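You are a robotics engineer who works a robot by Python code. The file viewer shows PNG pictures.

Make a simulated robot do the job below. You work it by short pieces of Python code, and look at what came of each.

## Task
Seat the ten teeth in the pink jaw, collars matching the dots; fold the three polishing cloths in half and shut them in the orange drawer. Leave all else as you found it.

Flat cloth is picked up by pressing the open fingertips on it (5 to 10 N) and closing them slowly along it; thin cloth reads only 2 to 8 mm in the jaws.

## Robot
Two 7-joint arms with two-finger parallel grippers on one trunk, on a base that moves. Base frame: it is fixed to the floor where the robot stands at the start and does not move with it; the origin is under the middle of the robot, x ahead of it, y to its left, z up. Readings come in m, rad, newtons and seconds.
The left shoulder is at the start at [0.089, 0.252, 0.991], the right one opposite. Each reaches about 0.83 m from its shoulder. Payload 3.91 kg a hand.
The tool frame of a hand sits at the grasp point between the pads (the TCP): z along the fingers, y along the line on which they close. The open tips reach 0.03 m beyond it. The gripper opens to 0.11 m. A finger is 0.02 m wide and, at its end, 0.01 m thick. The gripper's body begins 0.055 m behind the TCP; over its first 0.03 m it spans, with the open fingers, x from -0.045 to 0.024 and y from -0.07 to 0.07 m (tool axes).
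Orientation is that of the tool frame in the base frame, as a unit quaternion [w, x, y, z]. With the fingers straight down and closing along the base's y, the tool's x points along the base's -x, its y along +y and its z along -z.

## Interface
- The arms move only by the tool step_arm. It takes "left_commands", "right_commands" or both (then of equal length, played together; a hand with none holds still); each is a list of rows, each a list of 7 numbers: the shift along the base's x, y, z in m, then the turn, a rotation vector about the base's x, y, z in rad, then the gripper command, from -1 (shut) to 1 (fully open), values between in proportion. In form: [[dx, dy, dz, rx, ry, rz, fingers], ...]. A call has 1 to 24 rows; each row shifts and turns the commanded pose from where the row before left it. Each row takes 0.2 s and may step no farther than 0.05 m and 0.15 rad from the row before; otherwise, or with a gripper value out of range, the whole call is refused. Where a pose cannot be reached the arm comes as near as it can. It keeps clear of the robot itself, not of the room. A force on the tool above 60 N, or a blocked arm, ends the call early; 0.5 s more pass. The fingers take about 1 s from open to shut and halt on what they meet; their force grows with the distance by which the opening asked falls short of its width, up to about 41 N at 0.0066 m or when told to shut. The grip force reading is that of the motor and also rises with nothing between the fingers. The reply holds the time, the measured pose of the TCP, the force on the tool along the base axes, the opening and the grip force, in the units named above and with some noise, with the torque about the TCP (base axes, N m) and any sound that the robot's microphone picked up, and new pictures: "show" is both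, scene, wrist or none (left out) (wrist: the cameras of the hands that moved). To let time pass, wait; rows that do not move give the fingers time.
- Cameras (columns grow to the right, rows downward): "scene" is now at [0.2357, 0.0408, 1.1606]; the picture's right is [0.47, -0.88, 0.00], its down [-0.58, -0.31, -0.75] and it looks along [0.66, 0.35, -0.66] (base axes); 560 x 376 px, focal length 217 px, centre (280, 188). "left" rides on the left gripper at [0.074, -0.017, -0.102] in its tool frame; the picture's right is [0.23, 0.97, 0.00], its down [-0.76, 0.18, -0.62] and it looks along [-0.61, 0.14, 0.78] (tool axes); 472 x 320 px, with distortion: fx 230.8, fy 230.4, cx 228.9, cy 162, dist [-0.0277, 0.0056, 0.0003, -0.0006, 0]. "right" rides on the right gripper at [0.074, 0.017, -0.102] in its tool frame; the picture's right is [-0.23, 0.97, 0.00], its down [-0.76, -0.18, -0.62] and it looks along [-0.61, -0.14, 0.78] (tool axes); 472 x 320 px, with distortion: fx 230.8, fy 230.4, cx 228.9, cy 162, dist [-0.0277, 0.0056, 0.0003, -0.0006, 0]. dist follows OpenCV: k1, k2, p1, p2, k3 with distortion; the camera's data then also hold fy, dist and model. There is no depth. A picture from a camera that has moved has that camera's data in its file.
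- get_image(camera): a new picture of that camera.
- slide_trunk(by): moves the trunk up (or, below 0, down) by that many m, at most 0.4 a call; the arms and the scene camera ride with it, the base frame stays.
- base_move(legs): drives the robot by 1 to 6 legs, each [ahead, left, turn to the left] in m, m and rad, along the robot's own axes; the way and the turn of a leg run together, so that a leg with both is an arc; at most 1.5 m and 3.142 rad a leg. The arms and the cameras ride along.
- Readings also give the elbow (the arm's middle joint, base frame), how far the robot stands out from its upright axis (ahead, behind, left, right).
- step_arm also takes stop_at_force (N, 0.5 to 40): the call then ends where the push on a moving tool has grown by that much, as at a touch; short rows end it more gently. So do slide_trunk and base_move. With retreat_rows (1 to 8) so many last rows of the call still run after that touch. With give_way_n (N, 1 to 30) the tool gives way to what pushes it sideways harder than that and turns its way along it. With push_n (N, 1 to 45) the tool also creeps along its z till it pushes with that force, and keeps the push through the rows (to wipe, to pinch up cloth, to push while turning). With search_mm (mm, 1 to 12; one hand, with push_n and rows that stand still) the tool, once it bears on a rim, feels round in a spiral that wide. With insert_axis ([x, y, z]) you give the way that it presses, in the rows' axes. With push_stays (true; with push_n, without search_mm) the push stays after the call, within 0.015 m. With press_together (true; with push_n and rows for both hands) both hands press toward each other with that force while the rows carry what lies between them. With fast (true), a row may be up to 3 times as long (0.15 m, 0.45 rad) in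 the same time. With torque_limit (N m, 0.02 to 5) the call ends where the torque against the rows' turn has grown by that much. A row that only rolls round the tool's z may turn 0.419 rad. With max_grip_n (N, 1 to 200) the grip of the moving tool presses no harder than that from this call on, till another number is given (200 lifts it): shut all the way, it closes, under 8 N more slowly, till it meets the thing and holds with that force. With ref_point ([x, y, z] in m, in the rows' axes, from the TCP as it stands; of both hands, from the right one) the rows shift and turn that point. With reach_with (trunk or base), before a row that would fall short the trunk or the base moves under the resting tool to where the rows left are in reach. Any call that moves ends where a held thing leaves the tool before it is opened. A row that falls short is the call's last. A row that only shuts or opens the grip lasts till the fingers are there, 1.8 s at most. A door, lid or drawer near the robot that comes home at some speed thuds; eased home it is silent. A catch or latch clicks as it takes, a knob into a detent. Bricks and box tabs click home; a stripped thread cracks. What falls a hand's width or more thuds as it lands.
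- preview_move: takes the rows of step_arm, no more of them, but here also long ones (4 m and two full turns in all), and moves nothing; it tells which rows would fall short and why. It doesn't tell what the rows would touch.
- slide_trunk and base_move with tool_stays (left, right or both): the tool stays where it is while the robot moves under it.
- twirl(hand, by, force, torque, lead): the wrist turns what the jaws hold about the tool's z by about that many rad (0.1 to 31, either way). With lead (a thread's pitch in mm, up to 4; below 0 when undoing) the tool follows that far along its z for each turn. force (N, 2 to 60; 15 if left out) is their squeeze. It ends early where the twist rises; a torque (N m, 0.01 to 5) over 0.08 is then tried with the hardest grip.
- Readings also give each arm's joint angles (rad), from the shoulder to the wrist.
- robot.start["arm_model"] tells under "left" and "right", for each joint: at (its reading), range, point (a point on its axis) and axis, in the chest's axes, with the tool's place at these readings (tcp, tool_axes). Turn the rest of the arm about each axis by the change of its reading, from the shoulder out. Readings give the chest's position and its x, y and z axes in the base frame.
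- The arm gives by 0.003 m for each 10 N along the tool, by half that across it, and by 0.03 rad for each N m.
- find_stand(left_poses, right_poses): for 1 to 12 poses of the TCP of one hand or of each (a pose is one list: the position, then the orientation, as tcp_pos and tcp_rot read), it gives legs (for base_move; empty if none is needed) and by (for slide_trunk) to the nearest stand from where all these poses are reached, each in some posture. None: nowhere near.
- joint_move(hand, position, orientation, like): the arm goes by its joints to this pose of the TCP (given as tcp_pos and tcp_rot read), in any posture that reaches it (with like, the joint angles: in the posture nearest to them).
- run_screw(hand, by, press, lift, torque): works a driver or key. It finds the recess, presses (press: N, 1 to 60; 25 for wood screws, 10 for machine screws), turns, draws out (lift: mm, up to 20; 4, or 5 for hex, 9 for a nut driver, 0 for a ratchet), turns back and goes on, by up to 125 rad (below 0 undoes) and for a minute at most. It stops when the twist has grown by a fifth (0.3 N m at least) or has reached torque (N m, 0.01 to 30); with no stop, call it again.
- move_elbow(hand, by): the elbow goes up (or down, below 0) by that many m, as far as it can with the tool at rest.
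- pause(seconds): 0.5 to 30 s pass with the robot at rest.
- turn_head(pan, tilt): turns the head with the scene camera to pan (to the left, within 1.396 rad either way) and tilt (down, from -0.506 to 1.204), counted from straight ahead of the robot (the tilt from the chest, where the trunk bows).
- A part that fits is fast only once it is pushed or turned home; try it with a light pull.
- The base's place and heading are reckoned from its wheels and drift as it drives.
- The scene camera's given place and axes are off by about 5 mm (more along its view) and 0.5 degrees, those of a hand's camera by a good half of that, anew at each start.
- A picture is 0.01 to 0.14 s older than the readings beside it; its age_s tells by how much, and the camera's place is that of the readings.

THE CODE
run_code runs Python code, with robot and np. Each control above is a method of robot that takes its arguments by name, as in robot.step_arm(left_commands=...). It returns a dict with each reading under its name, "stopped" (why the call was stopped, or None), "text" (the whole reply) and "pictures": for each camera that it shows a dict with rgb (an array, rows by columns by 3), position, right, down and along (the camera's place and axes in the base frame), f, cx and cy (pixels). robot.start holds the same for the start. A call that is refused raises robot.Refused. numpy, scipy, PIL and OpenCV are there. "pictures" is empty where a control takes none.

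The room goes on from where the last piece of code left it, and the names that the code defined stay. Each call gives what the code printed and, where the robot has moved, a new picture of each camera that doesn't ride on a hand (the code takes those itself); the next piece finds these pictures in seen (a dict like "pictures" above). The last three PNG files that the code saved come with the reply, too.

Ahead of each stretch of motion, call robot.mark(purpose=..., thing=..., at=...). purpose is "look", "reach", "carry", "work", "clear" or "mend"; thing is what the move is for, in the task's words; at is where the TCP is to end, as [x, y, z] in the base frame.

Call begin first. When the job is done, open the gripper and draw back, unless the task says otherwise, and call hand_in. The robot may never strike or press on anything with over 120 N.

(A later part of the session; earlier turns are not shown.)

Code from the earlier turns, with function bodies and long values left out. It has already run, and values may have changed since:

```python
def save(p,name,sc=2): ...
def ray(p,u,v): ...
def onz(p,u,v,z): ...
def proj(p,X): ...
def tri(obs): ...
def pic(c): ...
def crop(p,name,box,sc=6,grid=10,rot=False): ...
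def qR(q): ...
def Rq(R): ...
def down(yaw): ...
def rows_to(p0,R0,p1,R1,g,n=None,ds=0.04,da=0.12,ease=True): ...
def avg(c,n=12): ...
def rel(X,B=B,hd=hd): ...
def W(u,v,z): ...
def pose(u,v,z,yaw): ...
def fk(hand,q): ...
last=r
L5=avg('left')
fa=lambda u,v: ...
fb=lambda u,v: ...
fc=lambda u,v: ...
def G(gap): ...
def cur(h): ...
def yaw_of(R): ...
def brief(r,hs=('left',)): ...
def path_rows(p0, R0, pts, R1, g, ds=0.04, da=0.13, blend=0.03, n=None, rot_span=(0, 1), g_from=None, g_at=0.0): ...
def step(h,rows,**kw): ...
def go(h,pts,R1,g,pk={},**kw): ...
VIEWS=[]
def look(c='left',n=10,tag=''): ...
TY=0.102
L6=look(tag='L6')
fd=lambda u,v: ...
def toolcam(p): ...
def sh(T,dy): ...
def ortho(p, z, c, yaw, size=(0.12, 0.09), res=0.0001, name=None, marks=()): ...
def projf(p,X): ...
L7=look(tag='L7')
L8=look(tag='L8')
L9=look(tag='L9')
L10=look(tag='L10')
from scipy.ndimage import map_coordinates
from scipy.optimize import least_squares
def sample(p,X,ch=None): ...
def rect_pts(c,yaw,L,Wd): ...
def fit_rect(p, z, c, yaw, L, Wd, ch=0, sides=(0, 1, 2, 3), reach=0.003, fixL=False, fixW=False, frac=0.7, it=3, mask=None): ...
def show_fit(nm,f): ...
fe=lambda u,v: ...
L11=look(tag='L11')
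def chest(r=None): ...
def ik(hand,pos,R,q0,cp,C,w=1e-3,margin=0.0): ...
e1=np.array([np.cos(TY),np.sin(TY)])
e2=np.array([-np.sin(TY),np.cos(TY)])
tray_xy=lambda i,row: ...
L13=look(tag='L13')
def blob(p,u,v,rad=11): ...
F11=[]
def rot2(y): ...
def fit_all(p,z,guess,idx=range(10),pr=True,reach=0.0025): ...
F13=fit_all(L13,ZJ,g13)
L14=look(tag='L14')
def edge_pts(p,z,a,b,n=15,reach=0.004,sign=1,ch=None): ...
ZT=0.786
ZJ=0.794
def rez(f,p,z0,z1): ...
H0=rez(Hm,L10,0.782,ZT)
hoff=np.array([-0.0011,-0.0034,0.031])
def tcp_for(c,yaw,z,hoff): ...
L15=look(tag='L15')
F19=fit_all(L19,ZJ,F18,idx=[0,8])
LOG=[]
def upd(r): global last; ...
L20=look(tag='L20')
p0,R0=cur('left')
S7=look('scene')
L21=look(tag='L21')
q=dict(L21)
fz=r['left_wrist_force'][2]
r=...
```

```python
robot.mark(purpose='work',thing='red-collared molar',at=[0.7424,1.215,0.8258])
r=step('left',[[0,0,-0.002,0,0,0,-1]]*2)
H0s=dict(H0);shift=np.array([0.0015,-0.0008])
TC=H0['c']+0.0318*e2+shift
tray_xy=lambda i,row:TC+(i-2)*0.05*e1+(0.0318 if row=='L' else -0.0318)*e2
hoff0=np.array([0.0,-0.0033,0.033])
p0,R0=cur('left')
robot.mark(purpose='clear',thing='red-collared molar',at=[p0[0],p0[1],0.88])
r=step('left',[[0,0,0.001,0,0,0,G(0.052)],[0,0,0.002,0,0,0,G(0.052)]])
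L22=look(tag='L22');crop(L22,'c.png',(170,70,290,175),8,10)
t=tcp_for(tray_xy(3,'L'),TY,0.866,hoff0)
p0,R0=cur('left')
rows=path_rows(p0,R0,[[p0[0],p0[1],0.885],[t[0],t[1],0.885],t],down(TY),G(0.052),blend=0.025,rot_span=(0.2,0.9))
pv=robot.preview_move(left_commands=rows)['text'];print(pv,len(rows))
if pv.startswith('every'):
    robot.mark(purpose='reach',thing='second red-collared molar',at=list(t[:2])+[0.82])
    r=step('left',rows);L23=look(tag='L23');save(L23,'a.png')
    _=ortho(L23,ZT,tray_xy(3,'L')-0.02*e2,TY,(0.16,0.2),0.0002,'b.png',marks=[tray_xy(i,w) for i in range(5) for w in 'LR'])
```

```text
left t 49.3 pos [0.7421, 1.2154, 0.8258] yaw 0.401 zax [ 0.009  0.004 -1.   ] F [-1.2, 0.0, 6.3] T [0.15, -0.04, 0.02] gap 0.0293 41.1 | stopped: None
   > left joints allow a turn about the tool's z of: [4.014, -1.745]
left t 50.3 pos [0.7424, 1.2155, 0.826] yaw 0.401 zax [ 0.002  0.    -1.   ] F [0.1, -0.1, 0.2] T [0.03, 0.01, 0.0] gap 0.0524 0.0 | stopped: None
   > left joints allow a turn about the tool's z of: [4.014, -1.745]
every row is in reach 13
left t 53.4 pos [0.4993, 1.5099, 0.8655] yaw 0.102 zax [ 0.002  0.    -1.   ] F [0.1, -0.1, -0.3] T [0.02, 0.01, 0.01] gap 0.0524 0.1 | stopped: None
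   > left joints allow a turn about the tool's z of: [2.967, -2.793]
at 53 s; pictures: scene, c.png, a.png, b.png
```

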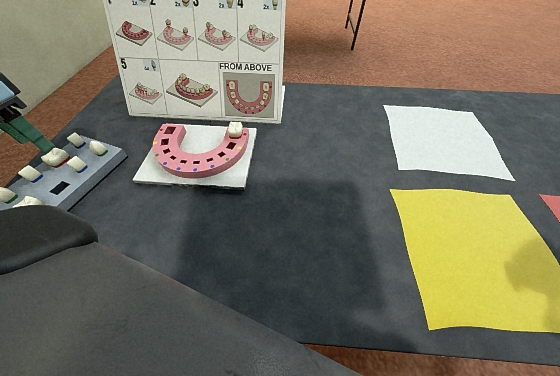

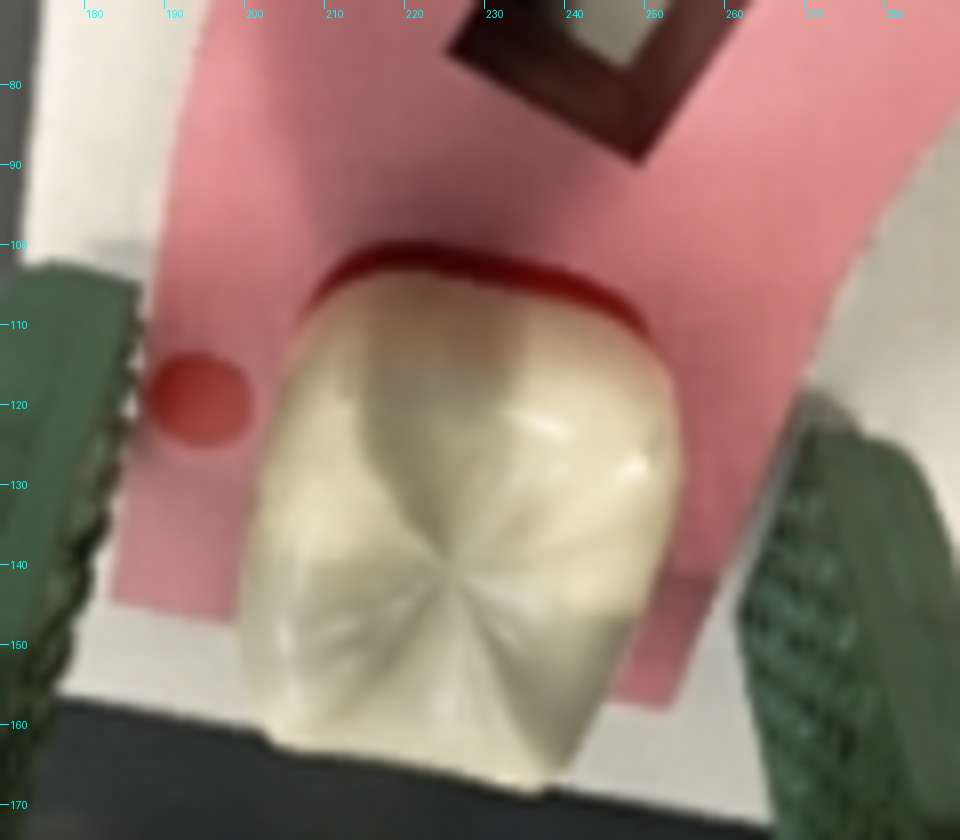

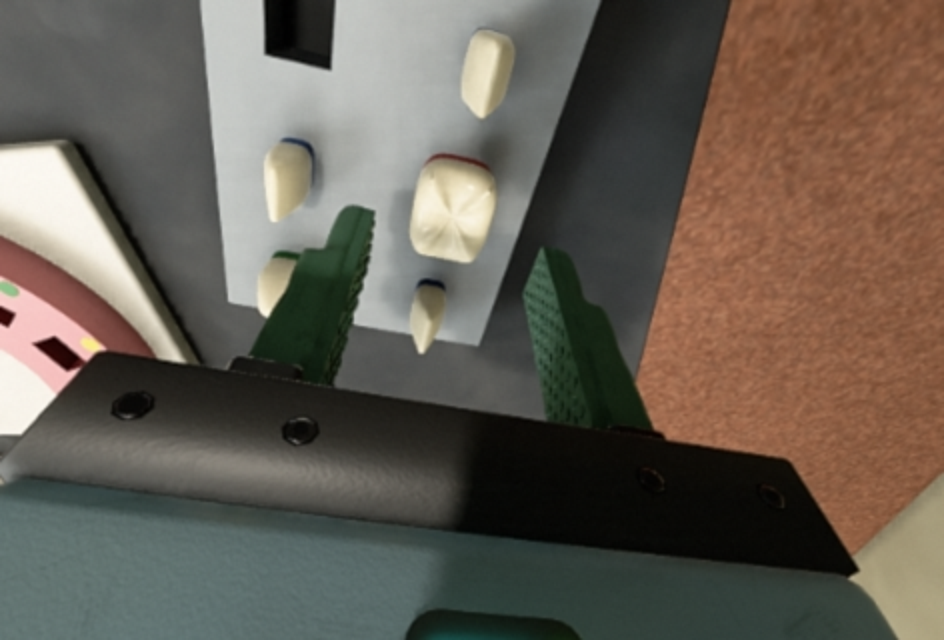

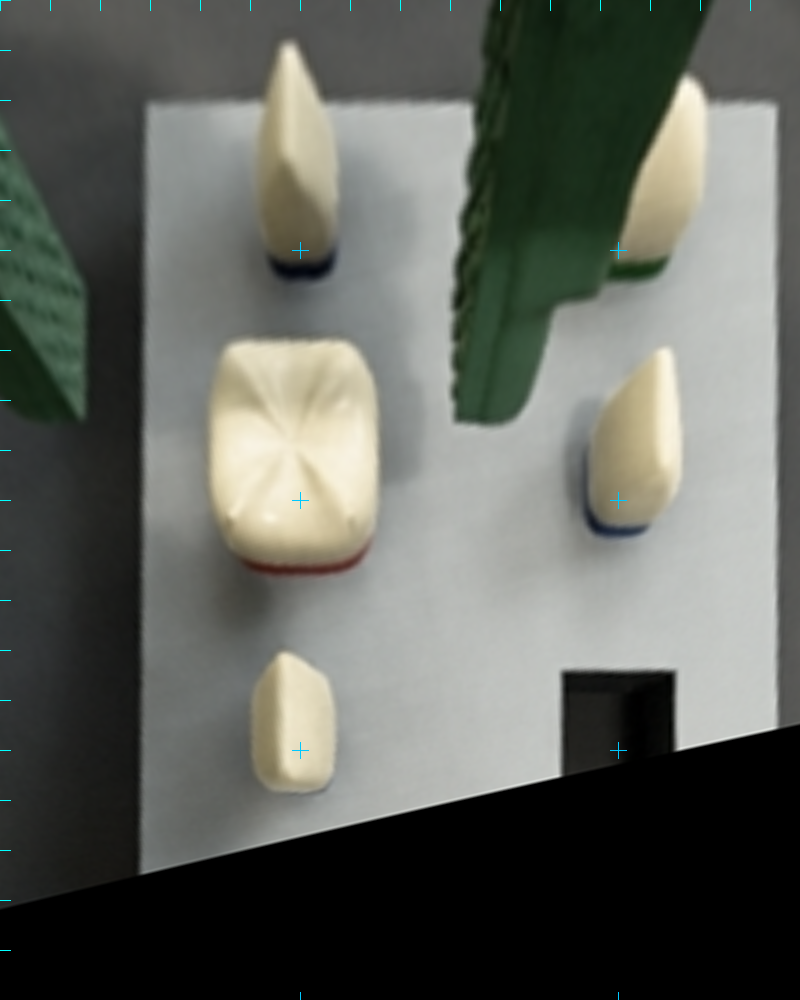

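```python
from scipy.ndimage import spline_filter
def sample(p,X,ch=None):
    key='sp%s'%ch
    if key not in p:
        im=p['f32'];g=im.mean(2) if ch is None else (im[...,ch] if ch!='rg' else im[...,0]-im[...,1])
        p[key]=spline_filter(g.astype(float),3)
    uv=projf(p,X)
    return map_coordinates(p[key],[uv[:,1],uv[:,0]],order=3,mode='nearest',prefilter=False)
def rgb_at(p,X):
    uv=np.round(projf(p,X)).astype(int);H,Wd=p['f32'].shape[:2]
    ok=(uv[:,0]>1)&(uv[:,0]<Wd-2)&(uv[:,1]>1)&(uv[:,1]<H-2)
    if 'dist' in p: ok&=uv[:,1]<174+(uv[:,0]-50)*0.125   # left gripper's body
    return p['f32'][np.clip(uv[:,1],0,H-1),np.clip(uv[:,0],0,Wd-1)],ok
def edge1(p,z,c,n,reach,ch,minc=20):
    d=np.linspace(-reach,reach,61);X=np.c_[c+d[:,None]*n,np.full(61,z)]
    v=sample(p,X,ch);gr=np.gradient(v);j=int(np.argmax(gr));k=int(0.0012/(d[1]-d[0]))
    if j<4 or j>56 or v[min(60,j+k)]-v[max(0,j-k)]<minc: return None
    w=np.clip(gr-0.35*gr[j],0,None);a=j;b=j
    while a>0 and w[a-1]>0:a-=1
    while b<60 and w[b+1]>0:b+=1
    return c+n*(w[a:b+1]*d[a:b+1]).sum()/w[a:b+1].sum()
TL,TW=0.2570,0.1272
def fit_tray(p,c,yaw=TY,z=ZT,pr=True):
    x=np.array([c[0],c[1],yaw,1.0])
    for it in range(2):
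        a=np.array([np.cos(x[2]),np.sin(x[2])]);b=np.array([-a[1],a[0]]);E=[]
        for sd,(n,t,h,l) in enumerate([(a,b,TL/2,TW/2),(-a,b,TL/2,TW/2),(b,a,TW/2,TL/2),(-b,a,TW/2,TL/2)]):
            for s in np.arange(-l+0.004,l-0.003,0.004):
                q=x[:2]+(n*h+t*s)*x[3];e=edge1(p,z,q,-n,0.004,None)
                if e is None: continue
                col,ok=rgb_at(p,np.c_[[e-n*0.0025,e+n*0.0025],[z,z]])
                if not ok.all() or np.ptp(col[0])>22 or np.ptp(col[1])>20 or col[0].mean()<85 or col[0][2]<col[0][0]-6: continue
                E.append((sd,*e))
        E=np.array(E);sd=E[:,0]
        def res(y):
            a=np.array([np.cos(y[2]),np.sin(y[2])]);b=np.array([-a[1],a[0]]);q=E[:,1:]-y[:2];u=q@a;v=q@b
            return np.r_[1000*np.where(sd==0,u-TL/2*y[3],np.where(sd==1,-u-TL/2*y[3],np.where(sd==2,v-TW/2*y[3],-v-TW/2*y[3]))),(y[3]-1)*10,(y[:2]-c)*20]
        o=least_squares(res,x,loss='cauchy',f_scale=0.2,x_scale=[1e-3,1e-3,.01,.01]);x=o.x
    cam=p['position'];zl=cam[2]-(cam[2]-z)/x[3];cl=cam[:2]+(x[:2]-cam[:2])/x[3]
    if pr: print(p['tag'],'tray c',cl,'yaw %.4f z %.4f'%(x[2],zl),'n',[int((sd==k).sum()) for k in range(4)],'med res %.2f'%np.median(abs(o.fun)))
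    return dict(c=cl,yaw=x[2],z=zl)
def tray_slot(T,i,row):
    a=np.array([np.cos(T['yaw']),np.sin(T['yaw'])]);b=np.array([-a[1],a[0]])
    return T['c']+(i-2)*TL/5*a+(TW/4 if row=='L' else -TW/4)*b
for p in (L5,L6,L7,L8,L10): T=fit_tray(p,TC-shift);print('   slot 2R',tray_slot(T,2,'R'))
T=fit_tray(L23,TC);print(tray_slot(T,3,'L'))
# jaw template
ZJ=0.795
J=[]
for p,Fs in((L11,dict(enumerate(F11))),(L13,F13)):
    g={i:rez(f,p,0.786,ZJ) for i,f in Fs.items()}
    P=np.array([g[i]['c'] for i in range(10)])
    ax=np.mean([P[i]-P[9-i] for i in range(1,5)],0);yaw=np.arctan2(ax[1],ax[0])-np.pi/2
    c=(P[1]+P[8])/2;Q=(P-c)@rot2(yaw)
    print(yaw,c);print((Q*1000).round(2).T);print([round(g[i]['yaw']-yaw,3) for i in range(10)]);print([(round(g[i]['L']*1e3,1),round(g[i]['W']*1e3,1)) for i in range(10)])
    J.append(Q)
```

```text
L5 tray c [0.4503 1.47  ] yaw 0.0980 z 0.7857 n [1, 13, 53, 32] med res 0.08
   slot 2R [0.4534 1.4384]
L6 tray c [0.4507 1.4704] yaw 0.1008 z 0.7860 n [17, 0, 36, 46] med res 0.11
   slot 2R [0.4539 1.4387]
L7 tray c [0.4516 1.4701] yaw 0.0977 z 0.7862 n [0, 0, 35, 30] med res 0.12
   slot 2R [0.4547 1.4385]
L8 tray c [0.4519 1.4701] yaw 0.0929 z 0.7856 n [0, 0, 32, 23] med res 0.06
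   slot 2R [0.4549 1.4384]
L10 tray c [0.4503 1.4702] yaw 0.0968 z 0.7860 n [11, 0, 43, 21] med res 0.07
   slot 2R [0.4534 1.4385]
L23 tray c [0.4546 1.47  ] yaw 0.0971 z 0.7853 n [15, 0, 38, 30] med res 0.12
[0.5027 1.5066]
0.3977378295197713 [0.6733 1.2724]
[[ 39.5    0.04 -27.96 -45.73 -55.17 -55.13 -45.66 -28.    -0.04  39.3 ]
 [ 79.13  75.93  60.79  39.72  13.71 -13.88 -39.91 -60.92 -75.93 -78.93]]
[np.float64(-0.013), np.float64(0.29), np.float64(0.694), np.float64(1.05), np.float64(1.395), np.float64(-1.393), np.float64(-1.055), np.float64(-0.687), np.float64(-0.282), np.float64(-0.003)]
[(np.float64(26.8), np.float64(21.0)), (np.float64(21.2), np.float64(16.4)), (np.float64(13.6), np.float64(13.5)), (np.float64(13.6), np.float64(8.6)), (np.float64(13.6), np.float64(8.7)), (np.float64(13.5), np.float64(8.8)), (np.float64(13.4), np.float64(8.5)), (np.float64(13.4), np.float64(13.4)), (np.float64(21.1), np.float64(16.5)), (np.float64(26.8), np.float64(21.3))]
0.39174958259593495 [0.6755 1.2707]
[[ 39.73   0.07 -28.14 -45.92 -55.38 -55.34 -45.83 -28.11  -0.07  39.36]
 [ 79.33  76.17  61.03  39.82  13.77 -14.05 -40.06 -61.13 -76.17 -79.3 ]]
[np.float64(0.007), np.float64(0.295), np.float64(0.693), np.float64(1.043), np.float64(1.399), np.float64(-1.397), np.float64(-1.045), np.float64(-0.689), np.float64(-0.283), np.float64(-0.001)]
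[(np.float64(27.1), np.float64(21.3)), (np.float64(21.1), np.float64(16.4)), (np.float64(13.6), np.float64(13.5)), (np.float64(13.6), np.float64(8.6)), (np.float64(13.6), np.float64(8.7)), (np.float64(13.6), np.float64(8.6)), (np.float64(13.5), np.float64(8.5)), (np.float64(13.4), np.float64(13.5)), (np.float64(21.3), np.float64(16.5)), (np.float64(27.0), np.float64(21.4))]
at 53 s; pictures: none, as the robot has not moved
```

```python
TPL=np.mean(J,0);TPL=(TPL+TPL[::-1]*[1,-1])/2
TPL=TPL*1.008   # scale so that the gum reads z=0.795 at the right molar
SYAW=np.array([0,0.288,0.691,1.047,1.396,-1.396,-1.047,-0.691,-0.288,0])
SDIM=[(0.0274,0.0215),(0.0215,0.0167),(0.0136,0.0136),(0.0136,0.0087),(0.0136,0.0087)];SDIM=SDIM+SDIM[::-1]
def collar_x(p,zc,x0,x1,y=-0.0034,hw=0.002):
    T=toolcam(p);xs=np.linspace(x0,x1,201);S=[]
    for dy in np.linspace(-hw,hw,5):
        X=np.c_[xs,np.full(201,y+dy),np.full(201,zc)]
        c=np.stack([sample(T,X,k) for k in range(3)],1);S.append(c)
    c=np.mean(S,0);sat=(c.max(1)-c.min(1))/(c.max(1)+20)
    j=int(np.argmax(sat));bg=np.median(sat[-30:]);h=(sat[j]+bg)/2
    k=j+int(np.argmax(sat[j:]<h))
    return float(xs[k]),c[j].round(0)
print('molar 1',collar_x(L9,0.031,0.008,0.026),collar_x(L8,0.031,0.008,0.026))
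def grasp(T,i,row,gap,name,dz=0.033):
    t=tcp_for(tray_slot(T,i,row),0.100,T['z']+dz,hoff0)
    robot.mark(purpose='reach',thing=name,at=list(map(float,t)))
    p0,R0=cur('left')
    r=step('left',path_rows(p0,R0,[[t[0],t[1],p0[2]-0.012],t],down(0.100),G(gap),n=4,blend=0.01));print('err',cur('left')[0]-t)
    a=look(tag='pre');fz=r['left_wrist_force']
    r=step('left',[[0,0,0,0,0,0,-1]])
    b=look(tag='grip');crop(a,'b.png',(170,70,290,185),6,10);crop(b,'c.png',(170,70,290,185),6,10)
    zc=cur('left')[0][2]-T['z']
    return a,b,zc
A,Bp,zc=grasp(T,3,'L',0.052,'second red-collared molar')
print(zc,collar_x(A,zc,0.008,0.026),collar_x(Bp,zc,0.008,0.026))
```

```text
molar 1 (0.01628, array([61., 17., 13.])) (0.01637, array([62., 16., 11.]))
left t 54.6 pos [0.5024, 1.5097, 0.8186] yaw 0.102 zax [ 0.002  0.    -1.   ] F [-0.1, 0.2, -0.2] T [-0.03, -0.02, 0.01] gap 0.0524 0.0 | stopped: None
   > left joints allow a turn about the tool's z of: [2.967, -2.793]
err [ 0.     -0.0002  0.0003]
left t 55.1 pos [0.5023, 1.5098, 0.8185] yaw 0.102 zax [ 0.002  0.    -1.   ] F [-0.2, 0.3, 0.4] T [-0.01, -0.02, 0.0] gap 0.0293 40.8 | stopped: None
   > left joints allow a turn about the tool's z of: [2.967, -2.793]
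0.03315819963986988 (0.017, array([58., 13.,  9.])) (0.016730000000000002, array([61., 17., 13.]))
at 55 s; pictures: scene, b.png, c.png
```

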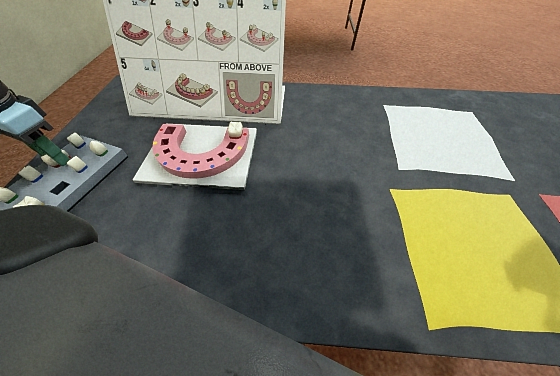

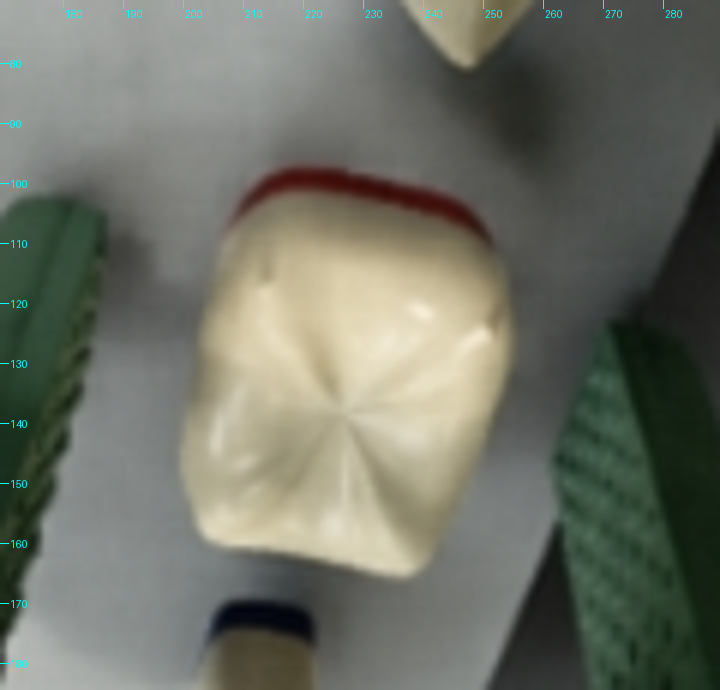

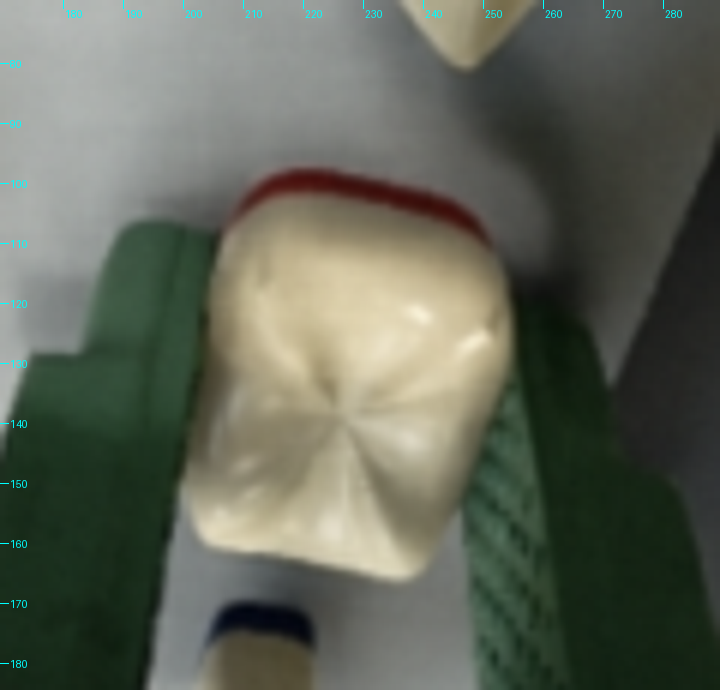

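```python
def pinkish(c): return (c[...,0]>c[...,1]*1.17)&(c[...,0]>90)&(abs(c[...,2]-c[...,1])<0.16*c[...,0])&(c[...,1]>0.42*c[...,0])
def dot_c(p,z,c):
    for k in range(3):
        g=np.arange(-7,7.01,0.25)*1e-3;gx,gy=np.meshgrid(g,g);X=np.c_[c[0]+gx.ravel(),c[1]+gy.ravel(),np.full(gx.size,z)]
        _,ok=rgb_at(p,X)
        if ok.mean()<0.97: return None
        col=np.stack([sample(p,X,j) for j in range(3)],1);d=np.hypot(gx,gy).ravel()
        ring=(d>0.0055)&(d<0.0068);pk=pinkish(col)
        if pk[ring].mean()<0.5: return None
        n=col/col.sum(1,keepdims=True);c0=np.median(n[d<0.002],0);bg=np.median(n[ring&pk],0)
        if np.linalg.norm(c0-bg)<0.04: return None
        f0=np.median(col[d<0.002],0);fb_=np.median(col[ring&pk],0)
        w=np.clip(((col-fb_)@(f0-fb_))/((f0-fb_)@(f0-fb_)),0,1);w=(w>0.5)*(d<0.0052)*(np.linalg.norm(col-f0,axis=1)<np.linalg.norm(f0-fb_)*0.62)
        if w.sum()==0: return None
        c=np.array([(w*X[:,0]).sum(),(w*X[:,1]).sum()])/w.sum()
    area=w.sum()*0.0625
    return c,area
def sock_xy(Jp,i): return Jp['c']+rot2(Jp['yaw'])@TPL[i]*Jp.get('s',1)
OUT=np.array([[-np.sin(a),np.cos(a)] if i<5 else [np.sin(a),-np.cos(a)] for i,a in enumerate(SYAW)])
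DR=np.array([0.0187]*10)
def jaw_edges(p,z,Jp,idx,reach=0.002):
    E=[]
    for i in idx:
        c=sock_xy(Jp,i);y=Jp['yaw']+SYAW[i];a=np.array([np.cos(y),np.sin(y)]);b=np.array([-a[1],a[0]]);L,Wd=SDIM[i]
        for sd,(n,t,h,l) in enumerate([(a,b,L/2,Wd/2),(-a,b,L/2,Wd/2),(b,a,Wd/2,L/2),(-b,a,Wd/2,L/2)]):
            for s in np.linspace(-l+0.0015,l-0.0015,7):
                q=c+n*h+t*s;_,ok=rgb_at(p,np.c_[[q-n*0.003,q+n*0.003],[z,z]])
                if not ok.all(): continue
                e=edge1(p,z,q,n,reach,0,22)
                if e is None: continue
                col,ok=rgb_at(p,np.c_[[e-n*0.0013,e+n*0.0018],[z,z]])
                if not pinkish(col[1]) or col[0][1]>col[0][0]+8: continue
                E.append((i,sd,*e))
    return np.array(E).reshape(-1,4)
def fit_jaw(p,J0,empty,focus=None,z=ZJ,pr=True,sw=3.0):
    x=np.array([*J0['c'],J0['yaw'],1.0]);z=J0.get('z',z)
    for it in range(3):
        Jp=dict(c=x[:2],yaw=x[2],s=x[3]);E=jaw_edges(p,z,Jp,empty,0.003 if it==0 else 0.0018);D=[]
        for i in range(10):
            o=dot_c(p,z,x[:2]+rot2(x[2])@(TPL[i]+OUT[i]*DR[i])*x[3])
            if o is not None and 44<o[1]<68: D.append((i,*o[0]))
        D=np.array(D).reshape(-1,3);ii=E[:,0].astype(int);sd=E[:,1].astype(int);di=D[:,0].astype(int)
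        wt=lambda k:np.ones(len(k)) if focus is None else 1/np.sqrt(1+(np.linalg.norm(TPL[k]-TPL[focus],axis=1)/0.04)**2)
        def raw(y):
            q=((E[:,2:]-y[:2])@rot2(y[2]))/y[3]-TPL[ii];ca,sa=np.cos(SYAW[ii]),np.sin(SYAW[ii]);u=q[:,0]*ca+q[:,1]*sa;v=-q[:,0]*sa+q[:,1]*ca
            dm=np.array(SDIM)[ii]
            r1=1000*np.where(sd==0,u-dm[:,0]/2,np.where(sd==1,-u-dm[:,0]/2,np.where(sd==2,v-dm[:,1]/2,-v-dm[:,1]/2)))
            r2=1000*(((D[:,1:]-y[:2])@rot2(y[2]))/y[3]-TPL[di]-OUT[di]*DR[di,None])
            return r1,r2
        def res(y):
            r1,r2=raw(y);return np.r_[r1*wt(ii),(r2*wt(di)[:,None]*1.5).ravel(),(y[3]-1)*sw,(y[2]-J0['yaw'])*3]
        o=least_squares(res,x,loss='soft_l1',f_scale=0.2,x_scale=[1e-3,1e-3,.01,.01]);x=o.x
    cam=p['position'];out=dict(c=cam[:2]+(x[:2]-cam[:2])/x[3],yaw=x[2],z=cam[2]-(cam[2]-z)/x[3])
    r1,r2=raw(x);out['dots']={int(k):v for k,v in zip(di,r2)}
    if pr:
        print(p['tag'],'jaw c',out['c'],'yaw %.4f z %.4f'%(out['yaw'],out['z']),'edges',{int(k):int((ii==k).sum()) for k in set(ii)},'dots',list(map(int,di)),'med %.2f'%(np.median(abs(r1)) if len(r1) else -1))
        if focus is not None: print('   socket',focus,sock_xy(out,focus),'side res',[round(float(np.median(r1[(ii==focus)&(sd==k)])),2) if ((ii==focus)&(sd==k)).any() else None for k in range(4)])
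    return out
J0=dict(c=np.array([0.6755,1.2715]),yaw=0.395,z=0.795)
o=fit_jaw(L13,J0,range(10));print({k:v.round(2) for k,v in o['dots'].items()})
o=fit_jaw(L11,dict(J0,c=np.array([0.6733,1.2724])),range(10));print({k:v.round(2) for k,v in o['dots'].items()})
for p in (L14,L15,L20): o=fit_jaw(p,J0,range(10),9)
```

```text
L13 jaw c [0.6759 1.2709] yaw 0.3915 z 0.7939 edges {0: 24, 1: 28, 2: 28, 3: 28, 4: 28, 5: 28, 6: 28, 7: 28, 8: 28, 9: 28} dots [0, 1, 2, 3, 7, 8, 9] med 0.08
{0: array([0.41, 2.37]), 1: array([-0.32,  2.33]), 2: array([-1.34,  1.89]), 3: array([-1.81,  1.28]), 7: array([-1.3 , -1.63]), 8: array([-0.5 , -1.94]), 9: array([-0.04, -1.91])}
L11 jaw c [0.6741 1.2726] yaw 0.3976 z 0.7932 edges {0: 14, 1: 28, 2: 28, 3: 28, 4: 28, 5: 28, 6: 28, 7: 28, 8: 28, 9: 28} dots [0, 1, 2, 3, 6, 7, 8, 9] med 0.06
{0: array([0.36, 2.22]), 1: array([-0.32,  2.29]), 2: array([-1.26,  1.91]), 3: array([-1.8 ,  1.29]), 6: array([-1.74, -1.22]), 7: array([-1.32, -1.7 ]), 8: array([-0.46, -2.09]), 9: array([ 0.08, -2.2 ])}
L14 jaw c [0.6765 1.2712] yaw 0.3912 z 0.7952 edges {0: 28, 1: 28, 2: 28, 3: 26, 7: 13, 8: 28, 9: 25} dots [0, 1, 2, 8, 9] med 0.12
   socket 9 [0.7437 1.2126] side res [-0.35, -0.02, -0.01, 0.04]
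L15 jaw c [0.6767 1.2713] yaw 0.3904 z 0.7947 edges {0: 28, 1: 28, 2: 22, 3: 28, 4: 8, 7: 20, 8: 28, 9: 9} dots [0, 8, 9] med 0.15
   socket 9 [0.7439 1.2126] side res [None, 0.1, 0.09, 0.2]
L20 jaw c [0.6769 1.2711] yaw 0.3903 z 0.7954 edges {0: 28, 1: 28, 2: 20, 3: 25, 4: 3, 7: 18, 8: 28, 9: 8} dots [0, 8, 9] med 0.16
   socket 9 [0.744  1.2124] side res [None, 0.13, 0.18, 0.25]
at 55 s; pictures: none, as the robot has not moved
```

```python
DR[:]=0.0209
JP=dict(c=np.array([0.6765,1.2712]),yaw=0.3915,z=0.795)
EMPTY=[0,1,2,3,4,5,6,7,8]
def checked(h,rows,**kw):
    pv=robot.preview_move(**{h+'_commands':rows[:24]})['text']
    if not pv.startswith('every'): print('PREVIEW',pv);raise RuntimeError('not reachable')
    return step(h,rows,**kw)
def carry(i,ho,name,above=0.030,ztr=0.902):
    y=JP['yaw']+SYAW[i]+0.002
    t=tcp_for(sock_xy(JP,i),y,JP['z']+ho[2]+above,ho)
    robot.mark(purpose='carry',thing=name,at=[float(t[0]),float(t[1]),float(JP['z']+ho[2])])
    p0,R0=cur('left')
    # straight up out of the tray first, then the sweep
    up=[[0,0,0.006,0,0,0,-1],[0,0,0.014,0,0,0,-1]]
    p1=p0+[0,0,0.02]
    rows=up+path_rows(p1,R0,[[p0[0],p0[1],ztr],[t[0],t[1],ztr],t],down(y),-1,blend=0.025,rot_span=(0.1,0.88),ds=0.04,da=0.145)
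    r=checked('left',rows);print('err',cur('left')[0]-t,len(rows))
def inspect(i,ho):
    p=look(tag='hover%d'%i);o=fit_jaw(p,JP,EMPTY,i)
    p0,R0=cur('left');root=p0+R0.apply(ho+[0,0,0.015]);c=sock_xy(o,i);y=o['yaw']+SYAW[i]
    print('root',root,'socket-root (tool fwd,left) mm',((c-root[:2])@rot2(y)*1000).round(2),'yaw diff %.4f'%(y-yaw_of(R0)))
    _=ortho(p,o['z'],c,y,(0.07,0.09),0.0001,'a.png',marks=[rect_pts(sock_xy(o,k),o['yaw']+SYAW[k],*SDIM[k]) for k in EMPTY])
    save(p,'b.png')
    return o
ho=np.array([-0.0004,-0.0034,zc])
carry(0,ho,'second red-collared molar');o=inspect(0,ho)
```

```text
left t 58.0 pos [0.681, 1.3629, 0.8581] yaw 0.389 zax [-0.001  0.004 -1.   ] F [0.3, 0.0, 0.0] T [0.0, 0.04, 0.01] gap 0.0293 40.7 | stopped: None
   > left joints allow a turn about the tool's z of: [3.84, -2.094]
err [-0.0002 -0.0002 -0.0001] 12
hover0 jaw c [0.676  1.2704] yaw 0.3887 z 0.7946 edges {0: 10, 1: 28, 2: 4} dots [1] med 0.10
   socket 0 [0.6826 1.3593] side res [None, 0.11, None, 0.02]
root [0.6826 1.3601 0.8099] socket-root (tool fwd,left) mm [-0.33 -0.68] yaw diff 0.0002
at 58 s; pictures: scene, a.png, b.png
```

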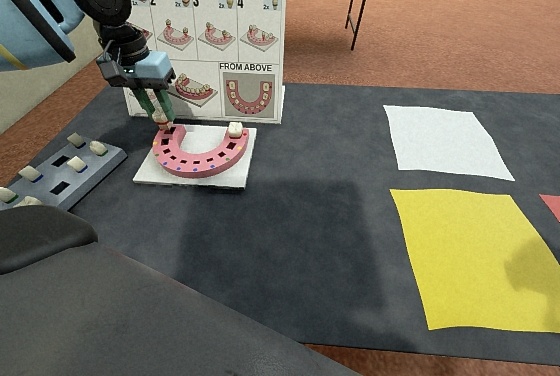

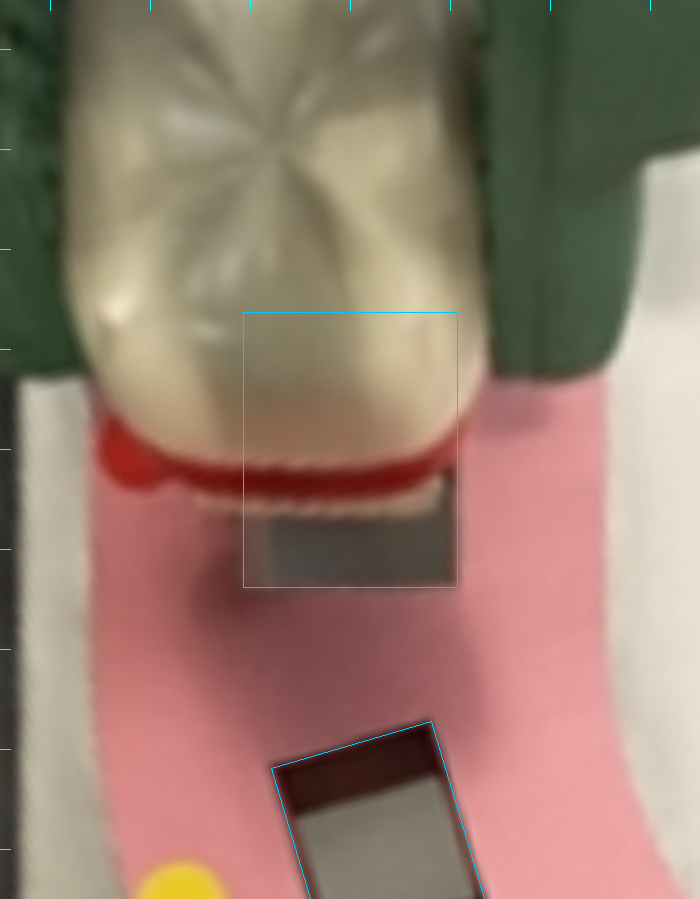

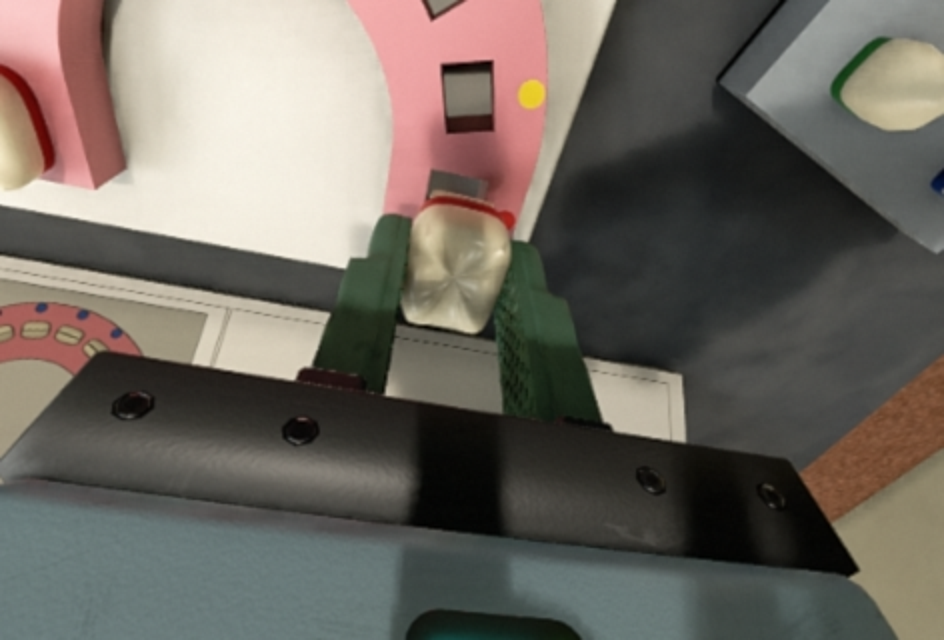

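```python
def insert(i,ho,o,name,F=14,bias=(0,0)):
    p0,R0=cur('left');y=o['yaw']+SYAW[i]
    root=p0+R0.apply(ho+[0,0,0.015]);d=sock_xy(o,i)-root[:2]+rot2(y)@np.array(bias)
    zs=o['z']+ho[2];dy=y-yaw_of(R0)
    robot.mark(purpose='work',thing=name,at=[float(p0[0]+d[0]),float(p0[1]+d[1]),float(zs)])
    tot=p0[2]-zs+0.012;n=int(np.ceil((tot-0.004)/0.005))
    rows=[[d[0],d[1],-0.004,0,0,dy if abs(dy)>0.006 else 0,-1]]+[[0,0,-(tot-0.004)/n,0,0,0,-1]]*n
    r=step('left',[list(map(float,x)) for x in rows],stop_at_force=F)
    gap=cur('left')[0][2]-zs;print('above seat mm %.1f'%(gap*1000))
    p=look(tag='seat%d'%i);crop(p,'c.png',(170,60,290,185),6,10)
    return gap
gap=insert(0,ho,o,'second red-collared molar')
```

```text
left t 60.4 pos [0.6815, 1.3619, 0.8274] yaw 0.389 zax [-0.001  0.004 -1.   ] F [0.4, 0.1, 3.6] T [0.05, 0.05, 0.01] gap 0.0293 40.6 | stopped: stopped in row 9 (left hand): the force on the tool changed by as much as was asked; the commanded pose now lies on the row's line, as far along as the tool got
   > left joints allow a turn about the tool's z of: [3.84, -2.094]
   > stopped in row 9 (left hand): the force on the tool changed by as much as was asked; the commanded pose now lies on the row's line, as far along as the tool got
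above seat mm -0.4
at 60 s; pictures: scene, c.png
```

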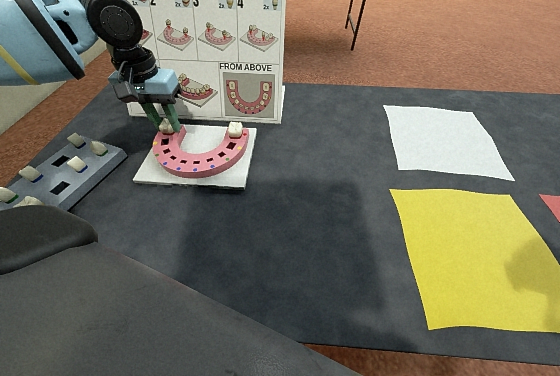

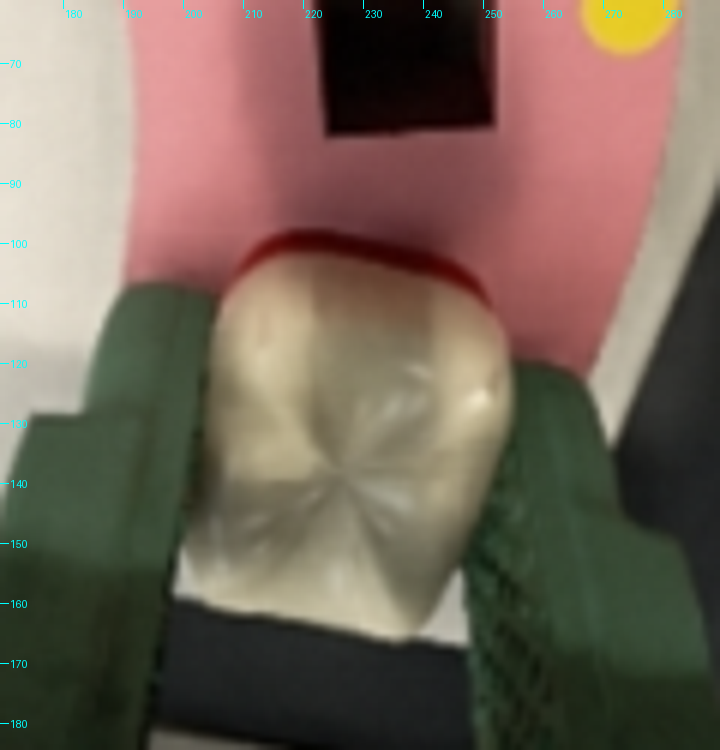

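```python
z0=cur('left')[0][2]
r=step('left',[[0,0,0.002,0,0,0,-1],[0,0,0.002,0,0,0,-1],[0,0,0,0,0,0,-1],[0,0,0,0,0,0,-1]])
print('rose mm',(cur('left')[0][2]-z0)*1000,r['left_mean force'])
```

```text
left t 61.3 pos [0.6815, 1.362, 0.8302] yaw 0.389 zax [-0.001  0.004 -1.   ] F [0.2, 0.2, -0.2] T [-0.02, 0.02, 0.0] gap 0.0293 40.8 | stopped: None
   > left joints allow a turn about the tool's z of: [3.84, -2.094]
rose mm 2.8000000000000247 [0.11, -0.01, -0.04]
at 61 s; pictures: scene
```

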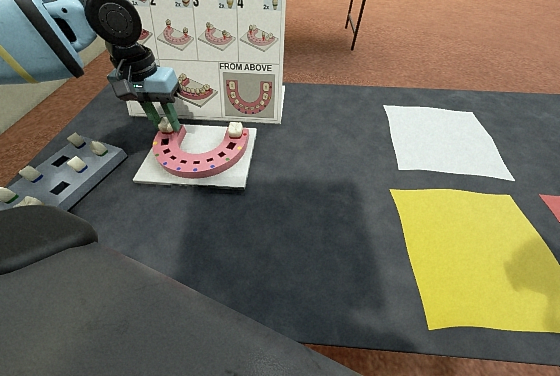

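```python
HOLES={(2,'R'):0,(3,'L'):0}
def fit_tray(p,c,yaw=TY,z=ZT,pr=True):
    x=np.array([c[0],c[1],yaw,1.0])
    for it in range(2):
        a=np.array([np.cos(x[2]),np.sin(x[2])]);b=np.array([-a[1],a[0]]);E=[]
        for sd,(n,t,h,l) in enumerate([(a,b,TL/2,TW/2),(-a,b,TL/2,TW/2),(b,a,TW/2,TL/2),(-b,a,TW/2,TL/2)]):
            for s in np.arange(-l+0.004,l-0.003,0.004):
                q=x[:2]+(n*h+t*s)*x[3];e=edge1(p,z,q,-n,0.004,None)
                if e is None: continue
                col,ok=rgb_at(p,np.c_[[e-n*0.0025,e+n*0.0025],[z,z]])
                if not ok.all() or np.ptp(col[0])>22 or np.ptp(col[1])>20 or col[0].mean()<85 or col[0][2]<col[0][0]-6: continue
                E.append((sd//2,[1,-1,1,-1][sd]*(h+(0.0007 if sd==0 else 0)),*e,0.5 if sd<2 else 1,sd))
        for (i,row),k in HOLES.items():
            cu,cv=(i-2)*TL/5,(TW/4 if row=='L' else -TW/4);L,Wd=np.array(SDIM[k])+0.001
            for sd,(n,t,h,l) in enumerate([(a,b,L/2,Wd/2),(-a,b,L/2,Wd/2),(b,a,Wd/2,L/2),(-b,a,Wd/2,L/2)]):
                for s in np.linspace(-l+0.002,l-0.002,6):
                    q=x[:2]+(cu*a+cv*b+n*h+t*s)*x[3];e=edge1(p,z,q,n,0.003,None)
                    if e is None: continue
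                    col,ok=rgb_at(p,np.c_[[e+n*0.002,e-n*0.0015],[z,z]])
                    if not ok.all() or np.ptp(col[0])>22 or np.ptp(col[1])>20 or col[0].mean()<70 or col[0][2]<col[0][0]-6: continue
                    E.append((sd//2,[cu,cv][sd//2]+[1,-1,1,-1][sd]*h,*e,1.5,4+sd//2))
        E=np.array(E)
        def res(y):
            q=(E[:,2:4]-y[:2])@rot2(y[2]);m=np.where(E[:,0]==0,q[:,0],q[:,1])
            return np.r_[1000*(m-E[:,1]*y[3])*E[:,4],(y[3]-1)*10,(y[:2]-c)*20]
        o=least_squares(res,x,loss='cauchy',f_scale=0.25,x_scale=[1e-3,1e-3,.01,.01]);x=o.x
    cam=p['position'];zl=cam[2]-(cam[2]-z)/x[3];cl=cam[:2]+(x[:2]-cam[:2])/x[3]
    if pr: print(p['tag'],'tray c',cl,'yaw %.4f z %.4f'%(x[2],zl),'n',[int((E[:,5]==k).sum()) for k in range(6)],'med res %.2f'%np.median(abs(o.fun)))
    return dict(c=cl,yaw=x[2],z=zl)
TP=dict(c=np.array([0.4540,1.4698]),yaw=0.099,z=0.7855)
def release(name,gap):
    p0,R0=cur('left')
    robot.mark(purpose='clear',thing=name,at=[float(p0[0]),float(p0[1]),0.89])
    step('left',[[0,0,0.0005,0,0,0,G(gap)],[0,0,0.001,0,0,0,G(gap)]])
    p=look(tag='released');crop(p,'c.png',(170,60,290,185),6,10)
def fetch(i,row,gap,name,ztr=0.888,zh=0.868,gap0=None):
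    t=tcp_for(tray_slot(TP,i,row),0.100,zh,hoff0);p0,R0=cur('left')
    robot.mark(purpose='reach',thing=name,at=[float(t[0]),float(t[1]),0.819])
    g0=G(gap0 or gap)
    up=[[0,0,0.008,0,0,0,g0],[0,0,0.02,0,0,0,g0]]
    rows=up+path_rows(p0+[0,0,0.028],R0,[[p0[0],p0[1],ztr],[t[0],t[1],ztr],t],down(0.100),G(gap),blend=0.022,rot_span=(0.08,0.9),da=0.145,g_from=g0,g_at=0.3)
    checked('left',rows);print('err',cur('left')[0]-t,len(rows))
    p=look(tag='tray%d%s'%(i,row));T=fit_tray(p,TP['c']);c=tray_slot(T,i,row)
    p0,R0=cur('left');print('slot-hand mm',((c-(p0+R0.apply(hoff0))[:2])@rot2(0.1)*1000).round(2))
    _=ortho(p,T['z'],c+0.03*e1,0.1,(0.16,0.16),0.0002,'a.png',marks=[tray_slot(T,k,w) for k in range(5) for w in 'LR']);save(p,'b.png')
    return T
robot.mark(purpose='work',thing='second red-collared molar',at=[0.6815,1.362,0.8274])
r=step('left',[[0,0,-0.003,0,0,0,-1]]*2)
release('second red-collared molar',0.048);EMPTY.remove(0)
T=fetch(1,'R',0.048,'yellow-collared premolar')
```

```text
left t 61.9 pos [0.6813, 1.3619, 0.8274] yaw 0.389 zax [ 0.001  0.004 -1.   ] F [0.3, 0.2, 4.6] T [0.02, 0.09, -0.01] gap 0.0293 41.3 | stopped: None
   > left joints allow a turn about the tool's z of: [3.84, -2.094]
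left t 63.2 pos [0.6813, 1.362, 0.826] yaw 0.389 zax [-0.001  0.004 -1.   ] F [0.2, 0.0, 0.3] T [0.0, 0.03, 0.0] gap 0.0483 0.1 | stopped: None
   > left joints allow a turn about the tool's z of: [3.84, -2.094]
left t 66.1 pos [0.4045, 1.4367, 0.8678] yaw 0.104 zax [-0.002 -0.004 -1.   ] F [0.1, -0.3, 0.4] T [0.04, 0.01, 0.01] gap 0.0483 0.0 | stopped: None
   > left joints allow a turn about the tool's z of: [3.142, -2.793]
err [-0.0012  0.0003 -0.0002] 12
tray1R tray c [0.4538 1.4687] yaw 0.0952 z 0.7863 n [0, 4, 32, 33, 15, 20] med res 0.18
slot-hand mm [ 0.73 -1.21]
at 66 s; pictures: scene, c.png, a.png, b.png
```

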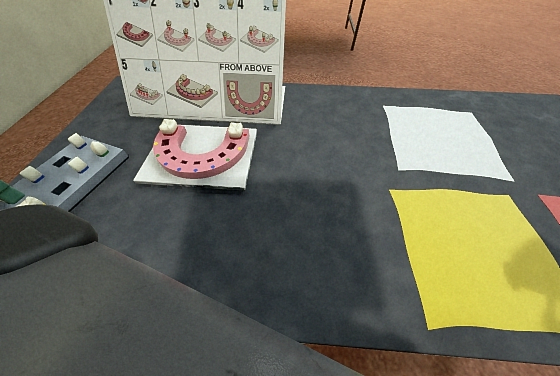

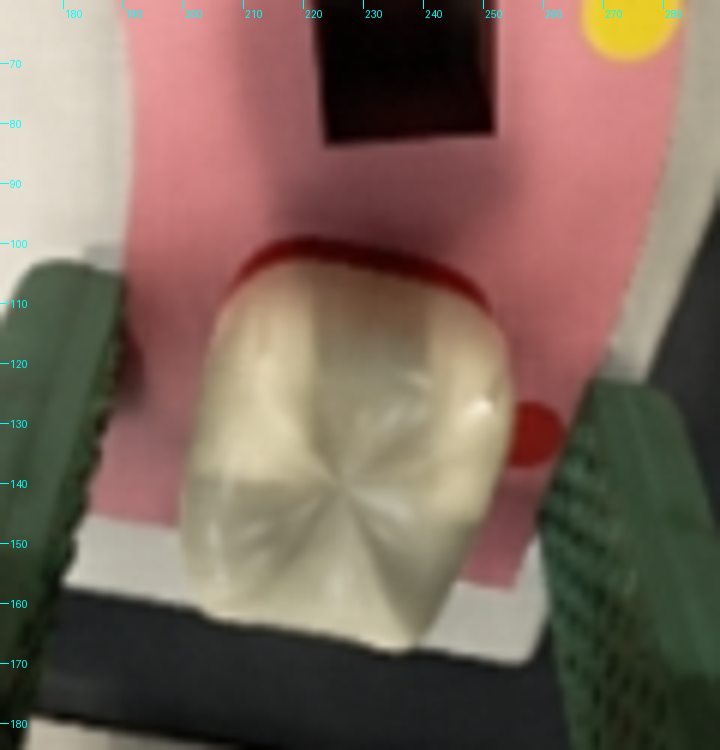

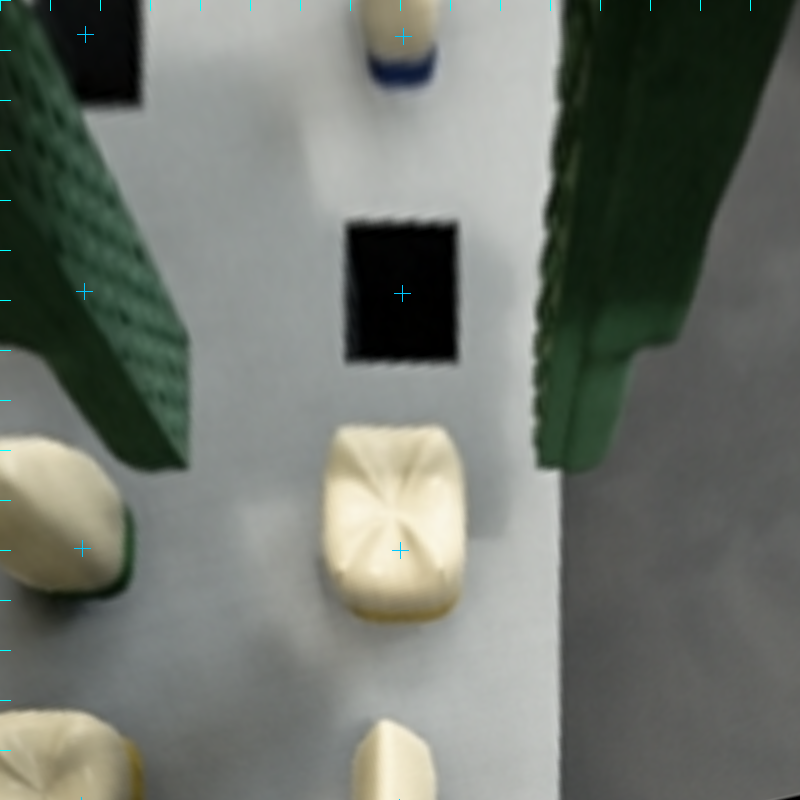

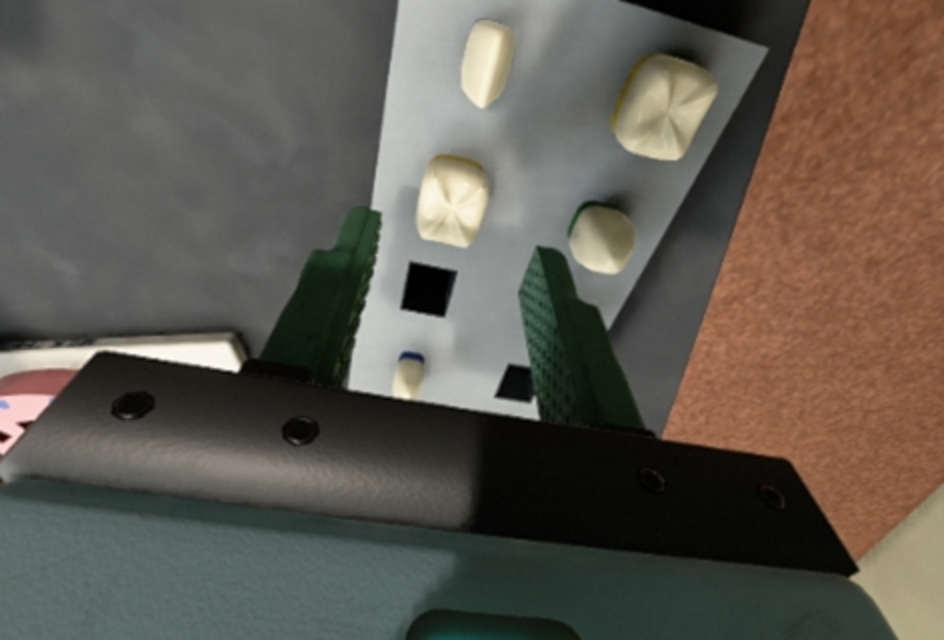

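```python
def collar_from_hover(p,T,i,row):
    c=tray_slot(T,i,row);xs=np.linspace(0.004,0.024,201);a=np.array([np.cos(T['yaw']),np.sin(T['yaw'])])
    X=np.c_[c-xs[:,None]*a,np.full(201,T['z'])];col=np.stack([sample(p,X,k) for k in range(3)],1)
    sat=(col.max(1)-col.min(1))/(col.max(1)+20);j=int(np.argmax(sat));h=(sat[j]+np.median(sat[-30:]))/2
    return float(xs[j+int(np.argmax(sat[j:]<h))])
print('collar half',collar_from_hover(VIEWS[-1],T,1,'R'))
A,Bp,zc=grasp(T,1,'R',0.048,'yellow-collared premolar');HOLES[(1,'R')]=1
ca,cb=collar_x(A,zc,0.006,0.022),collar_x(Bp,zc,0.006,0.022);print(zc,ca,cb)
ho=np.array([cb[0]-0.0141,-0.0034,zc]);print(ho)
assert abs(ho[0])<0.002 and 0.02<last['left_finger_gap']<0.028
carry(8,ho,'yellow-collared premolar');o=inspect(8,ho)
```

```text
collar half 0.0146
left t 67.1 pos [0.4062, 1.435, 0.8196] yaw 0.096 zax [-0.     0.006 -1.   ] F [-0.2, 0.5, 0.2] T [-0.07, -0.01, 0.01] gap 0.0483 0.1 | stopped: None
   > left joints allow a turn about the tool's z of: [3.142, -2.793]
err [ 0.0009 -0.0004  0.0003]
left t 67.9 pos [0.4062, 1.4349, 0.8199] yaw 0.096 zax [ 0.002  0.006 -1.   ] F [0.1, 0.4, 0.3] T [-0.04, 0.01, 0.01] gap 0.0243 40.6 | stopped: None
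   > left joints allow a turn about the tool's z of: [3.142, -2.793]
0.033625563987738305 (0.0148, array([95., 78., 20.])) (0.01456, array([93., 76., 21.]))
[ 0.0005 -0.0034  0.0336]
left t 71.6 pos [0.706, 1.2046, 0.8579] yaw 0.106 zax [-0.004 -0.006 -1.   ] F [-0.1, 0.0, -0.2] T [0.0, -0.02, 0.0] gap 0.0243 41.1 | stopped: None
   > left joints allow a turn about the tool's z of: [3.84, -2.094]
err [ 0.0001  0.0008 -0.0007] 16
hover8 jaw c [0.6764 1.2712] yaw 0.3907 z 0.7949 edges {1: 28, 2: 28, 3: 28, 4: 21, 5: 21, 6: 28, 7: 28, 8: 12} dots [7, 8] med 0.07
   socket 8 [0.7056 1.2003] side res [None, 0.2, 0.12, 0.02]
root [0.7057 1.2009 0.8093] socket-root (tool fwd,left) mm [-0.2  -0.55] yaw diff -0.0033
at 72 s; pictures: scene, c.png, a.png, b.png
```

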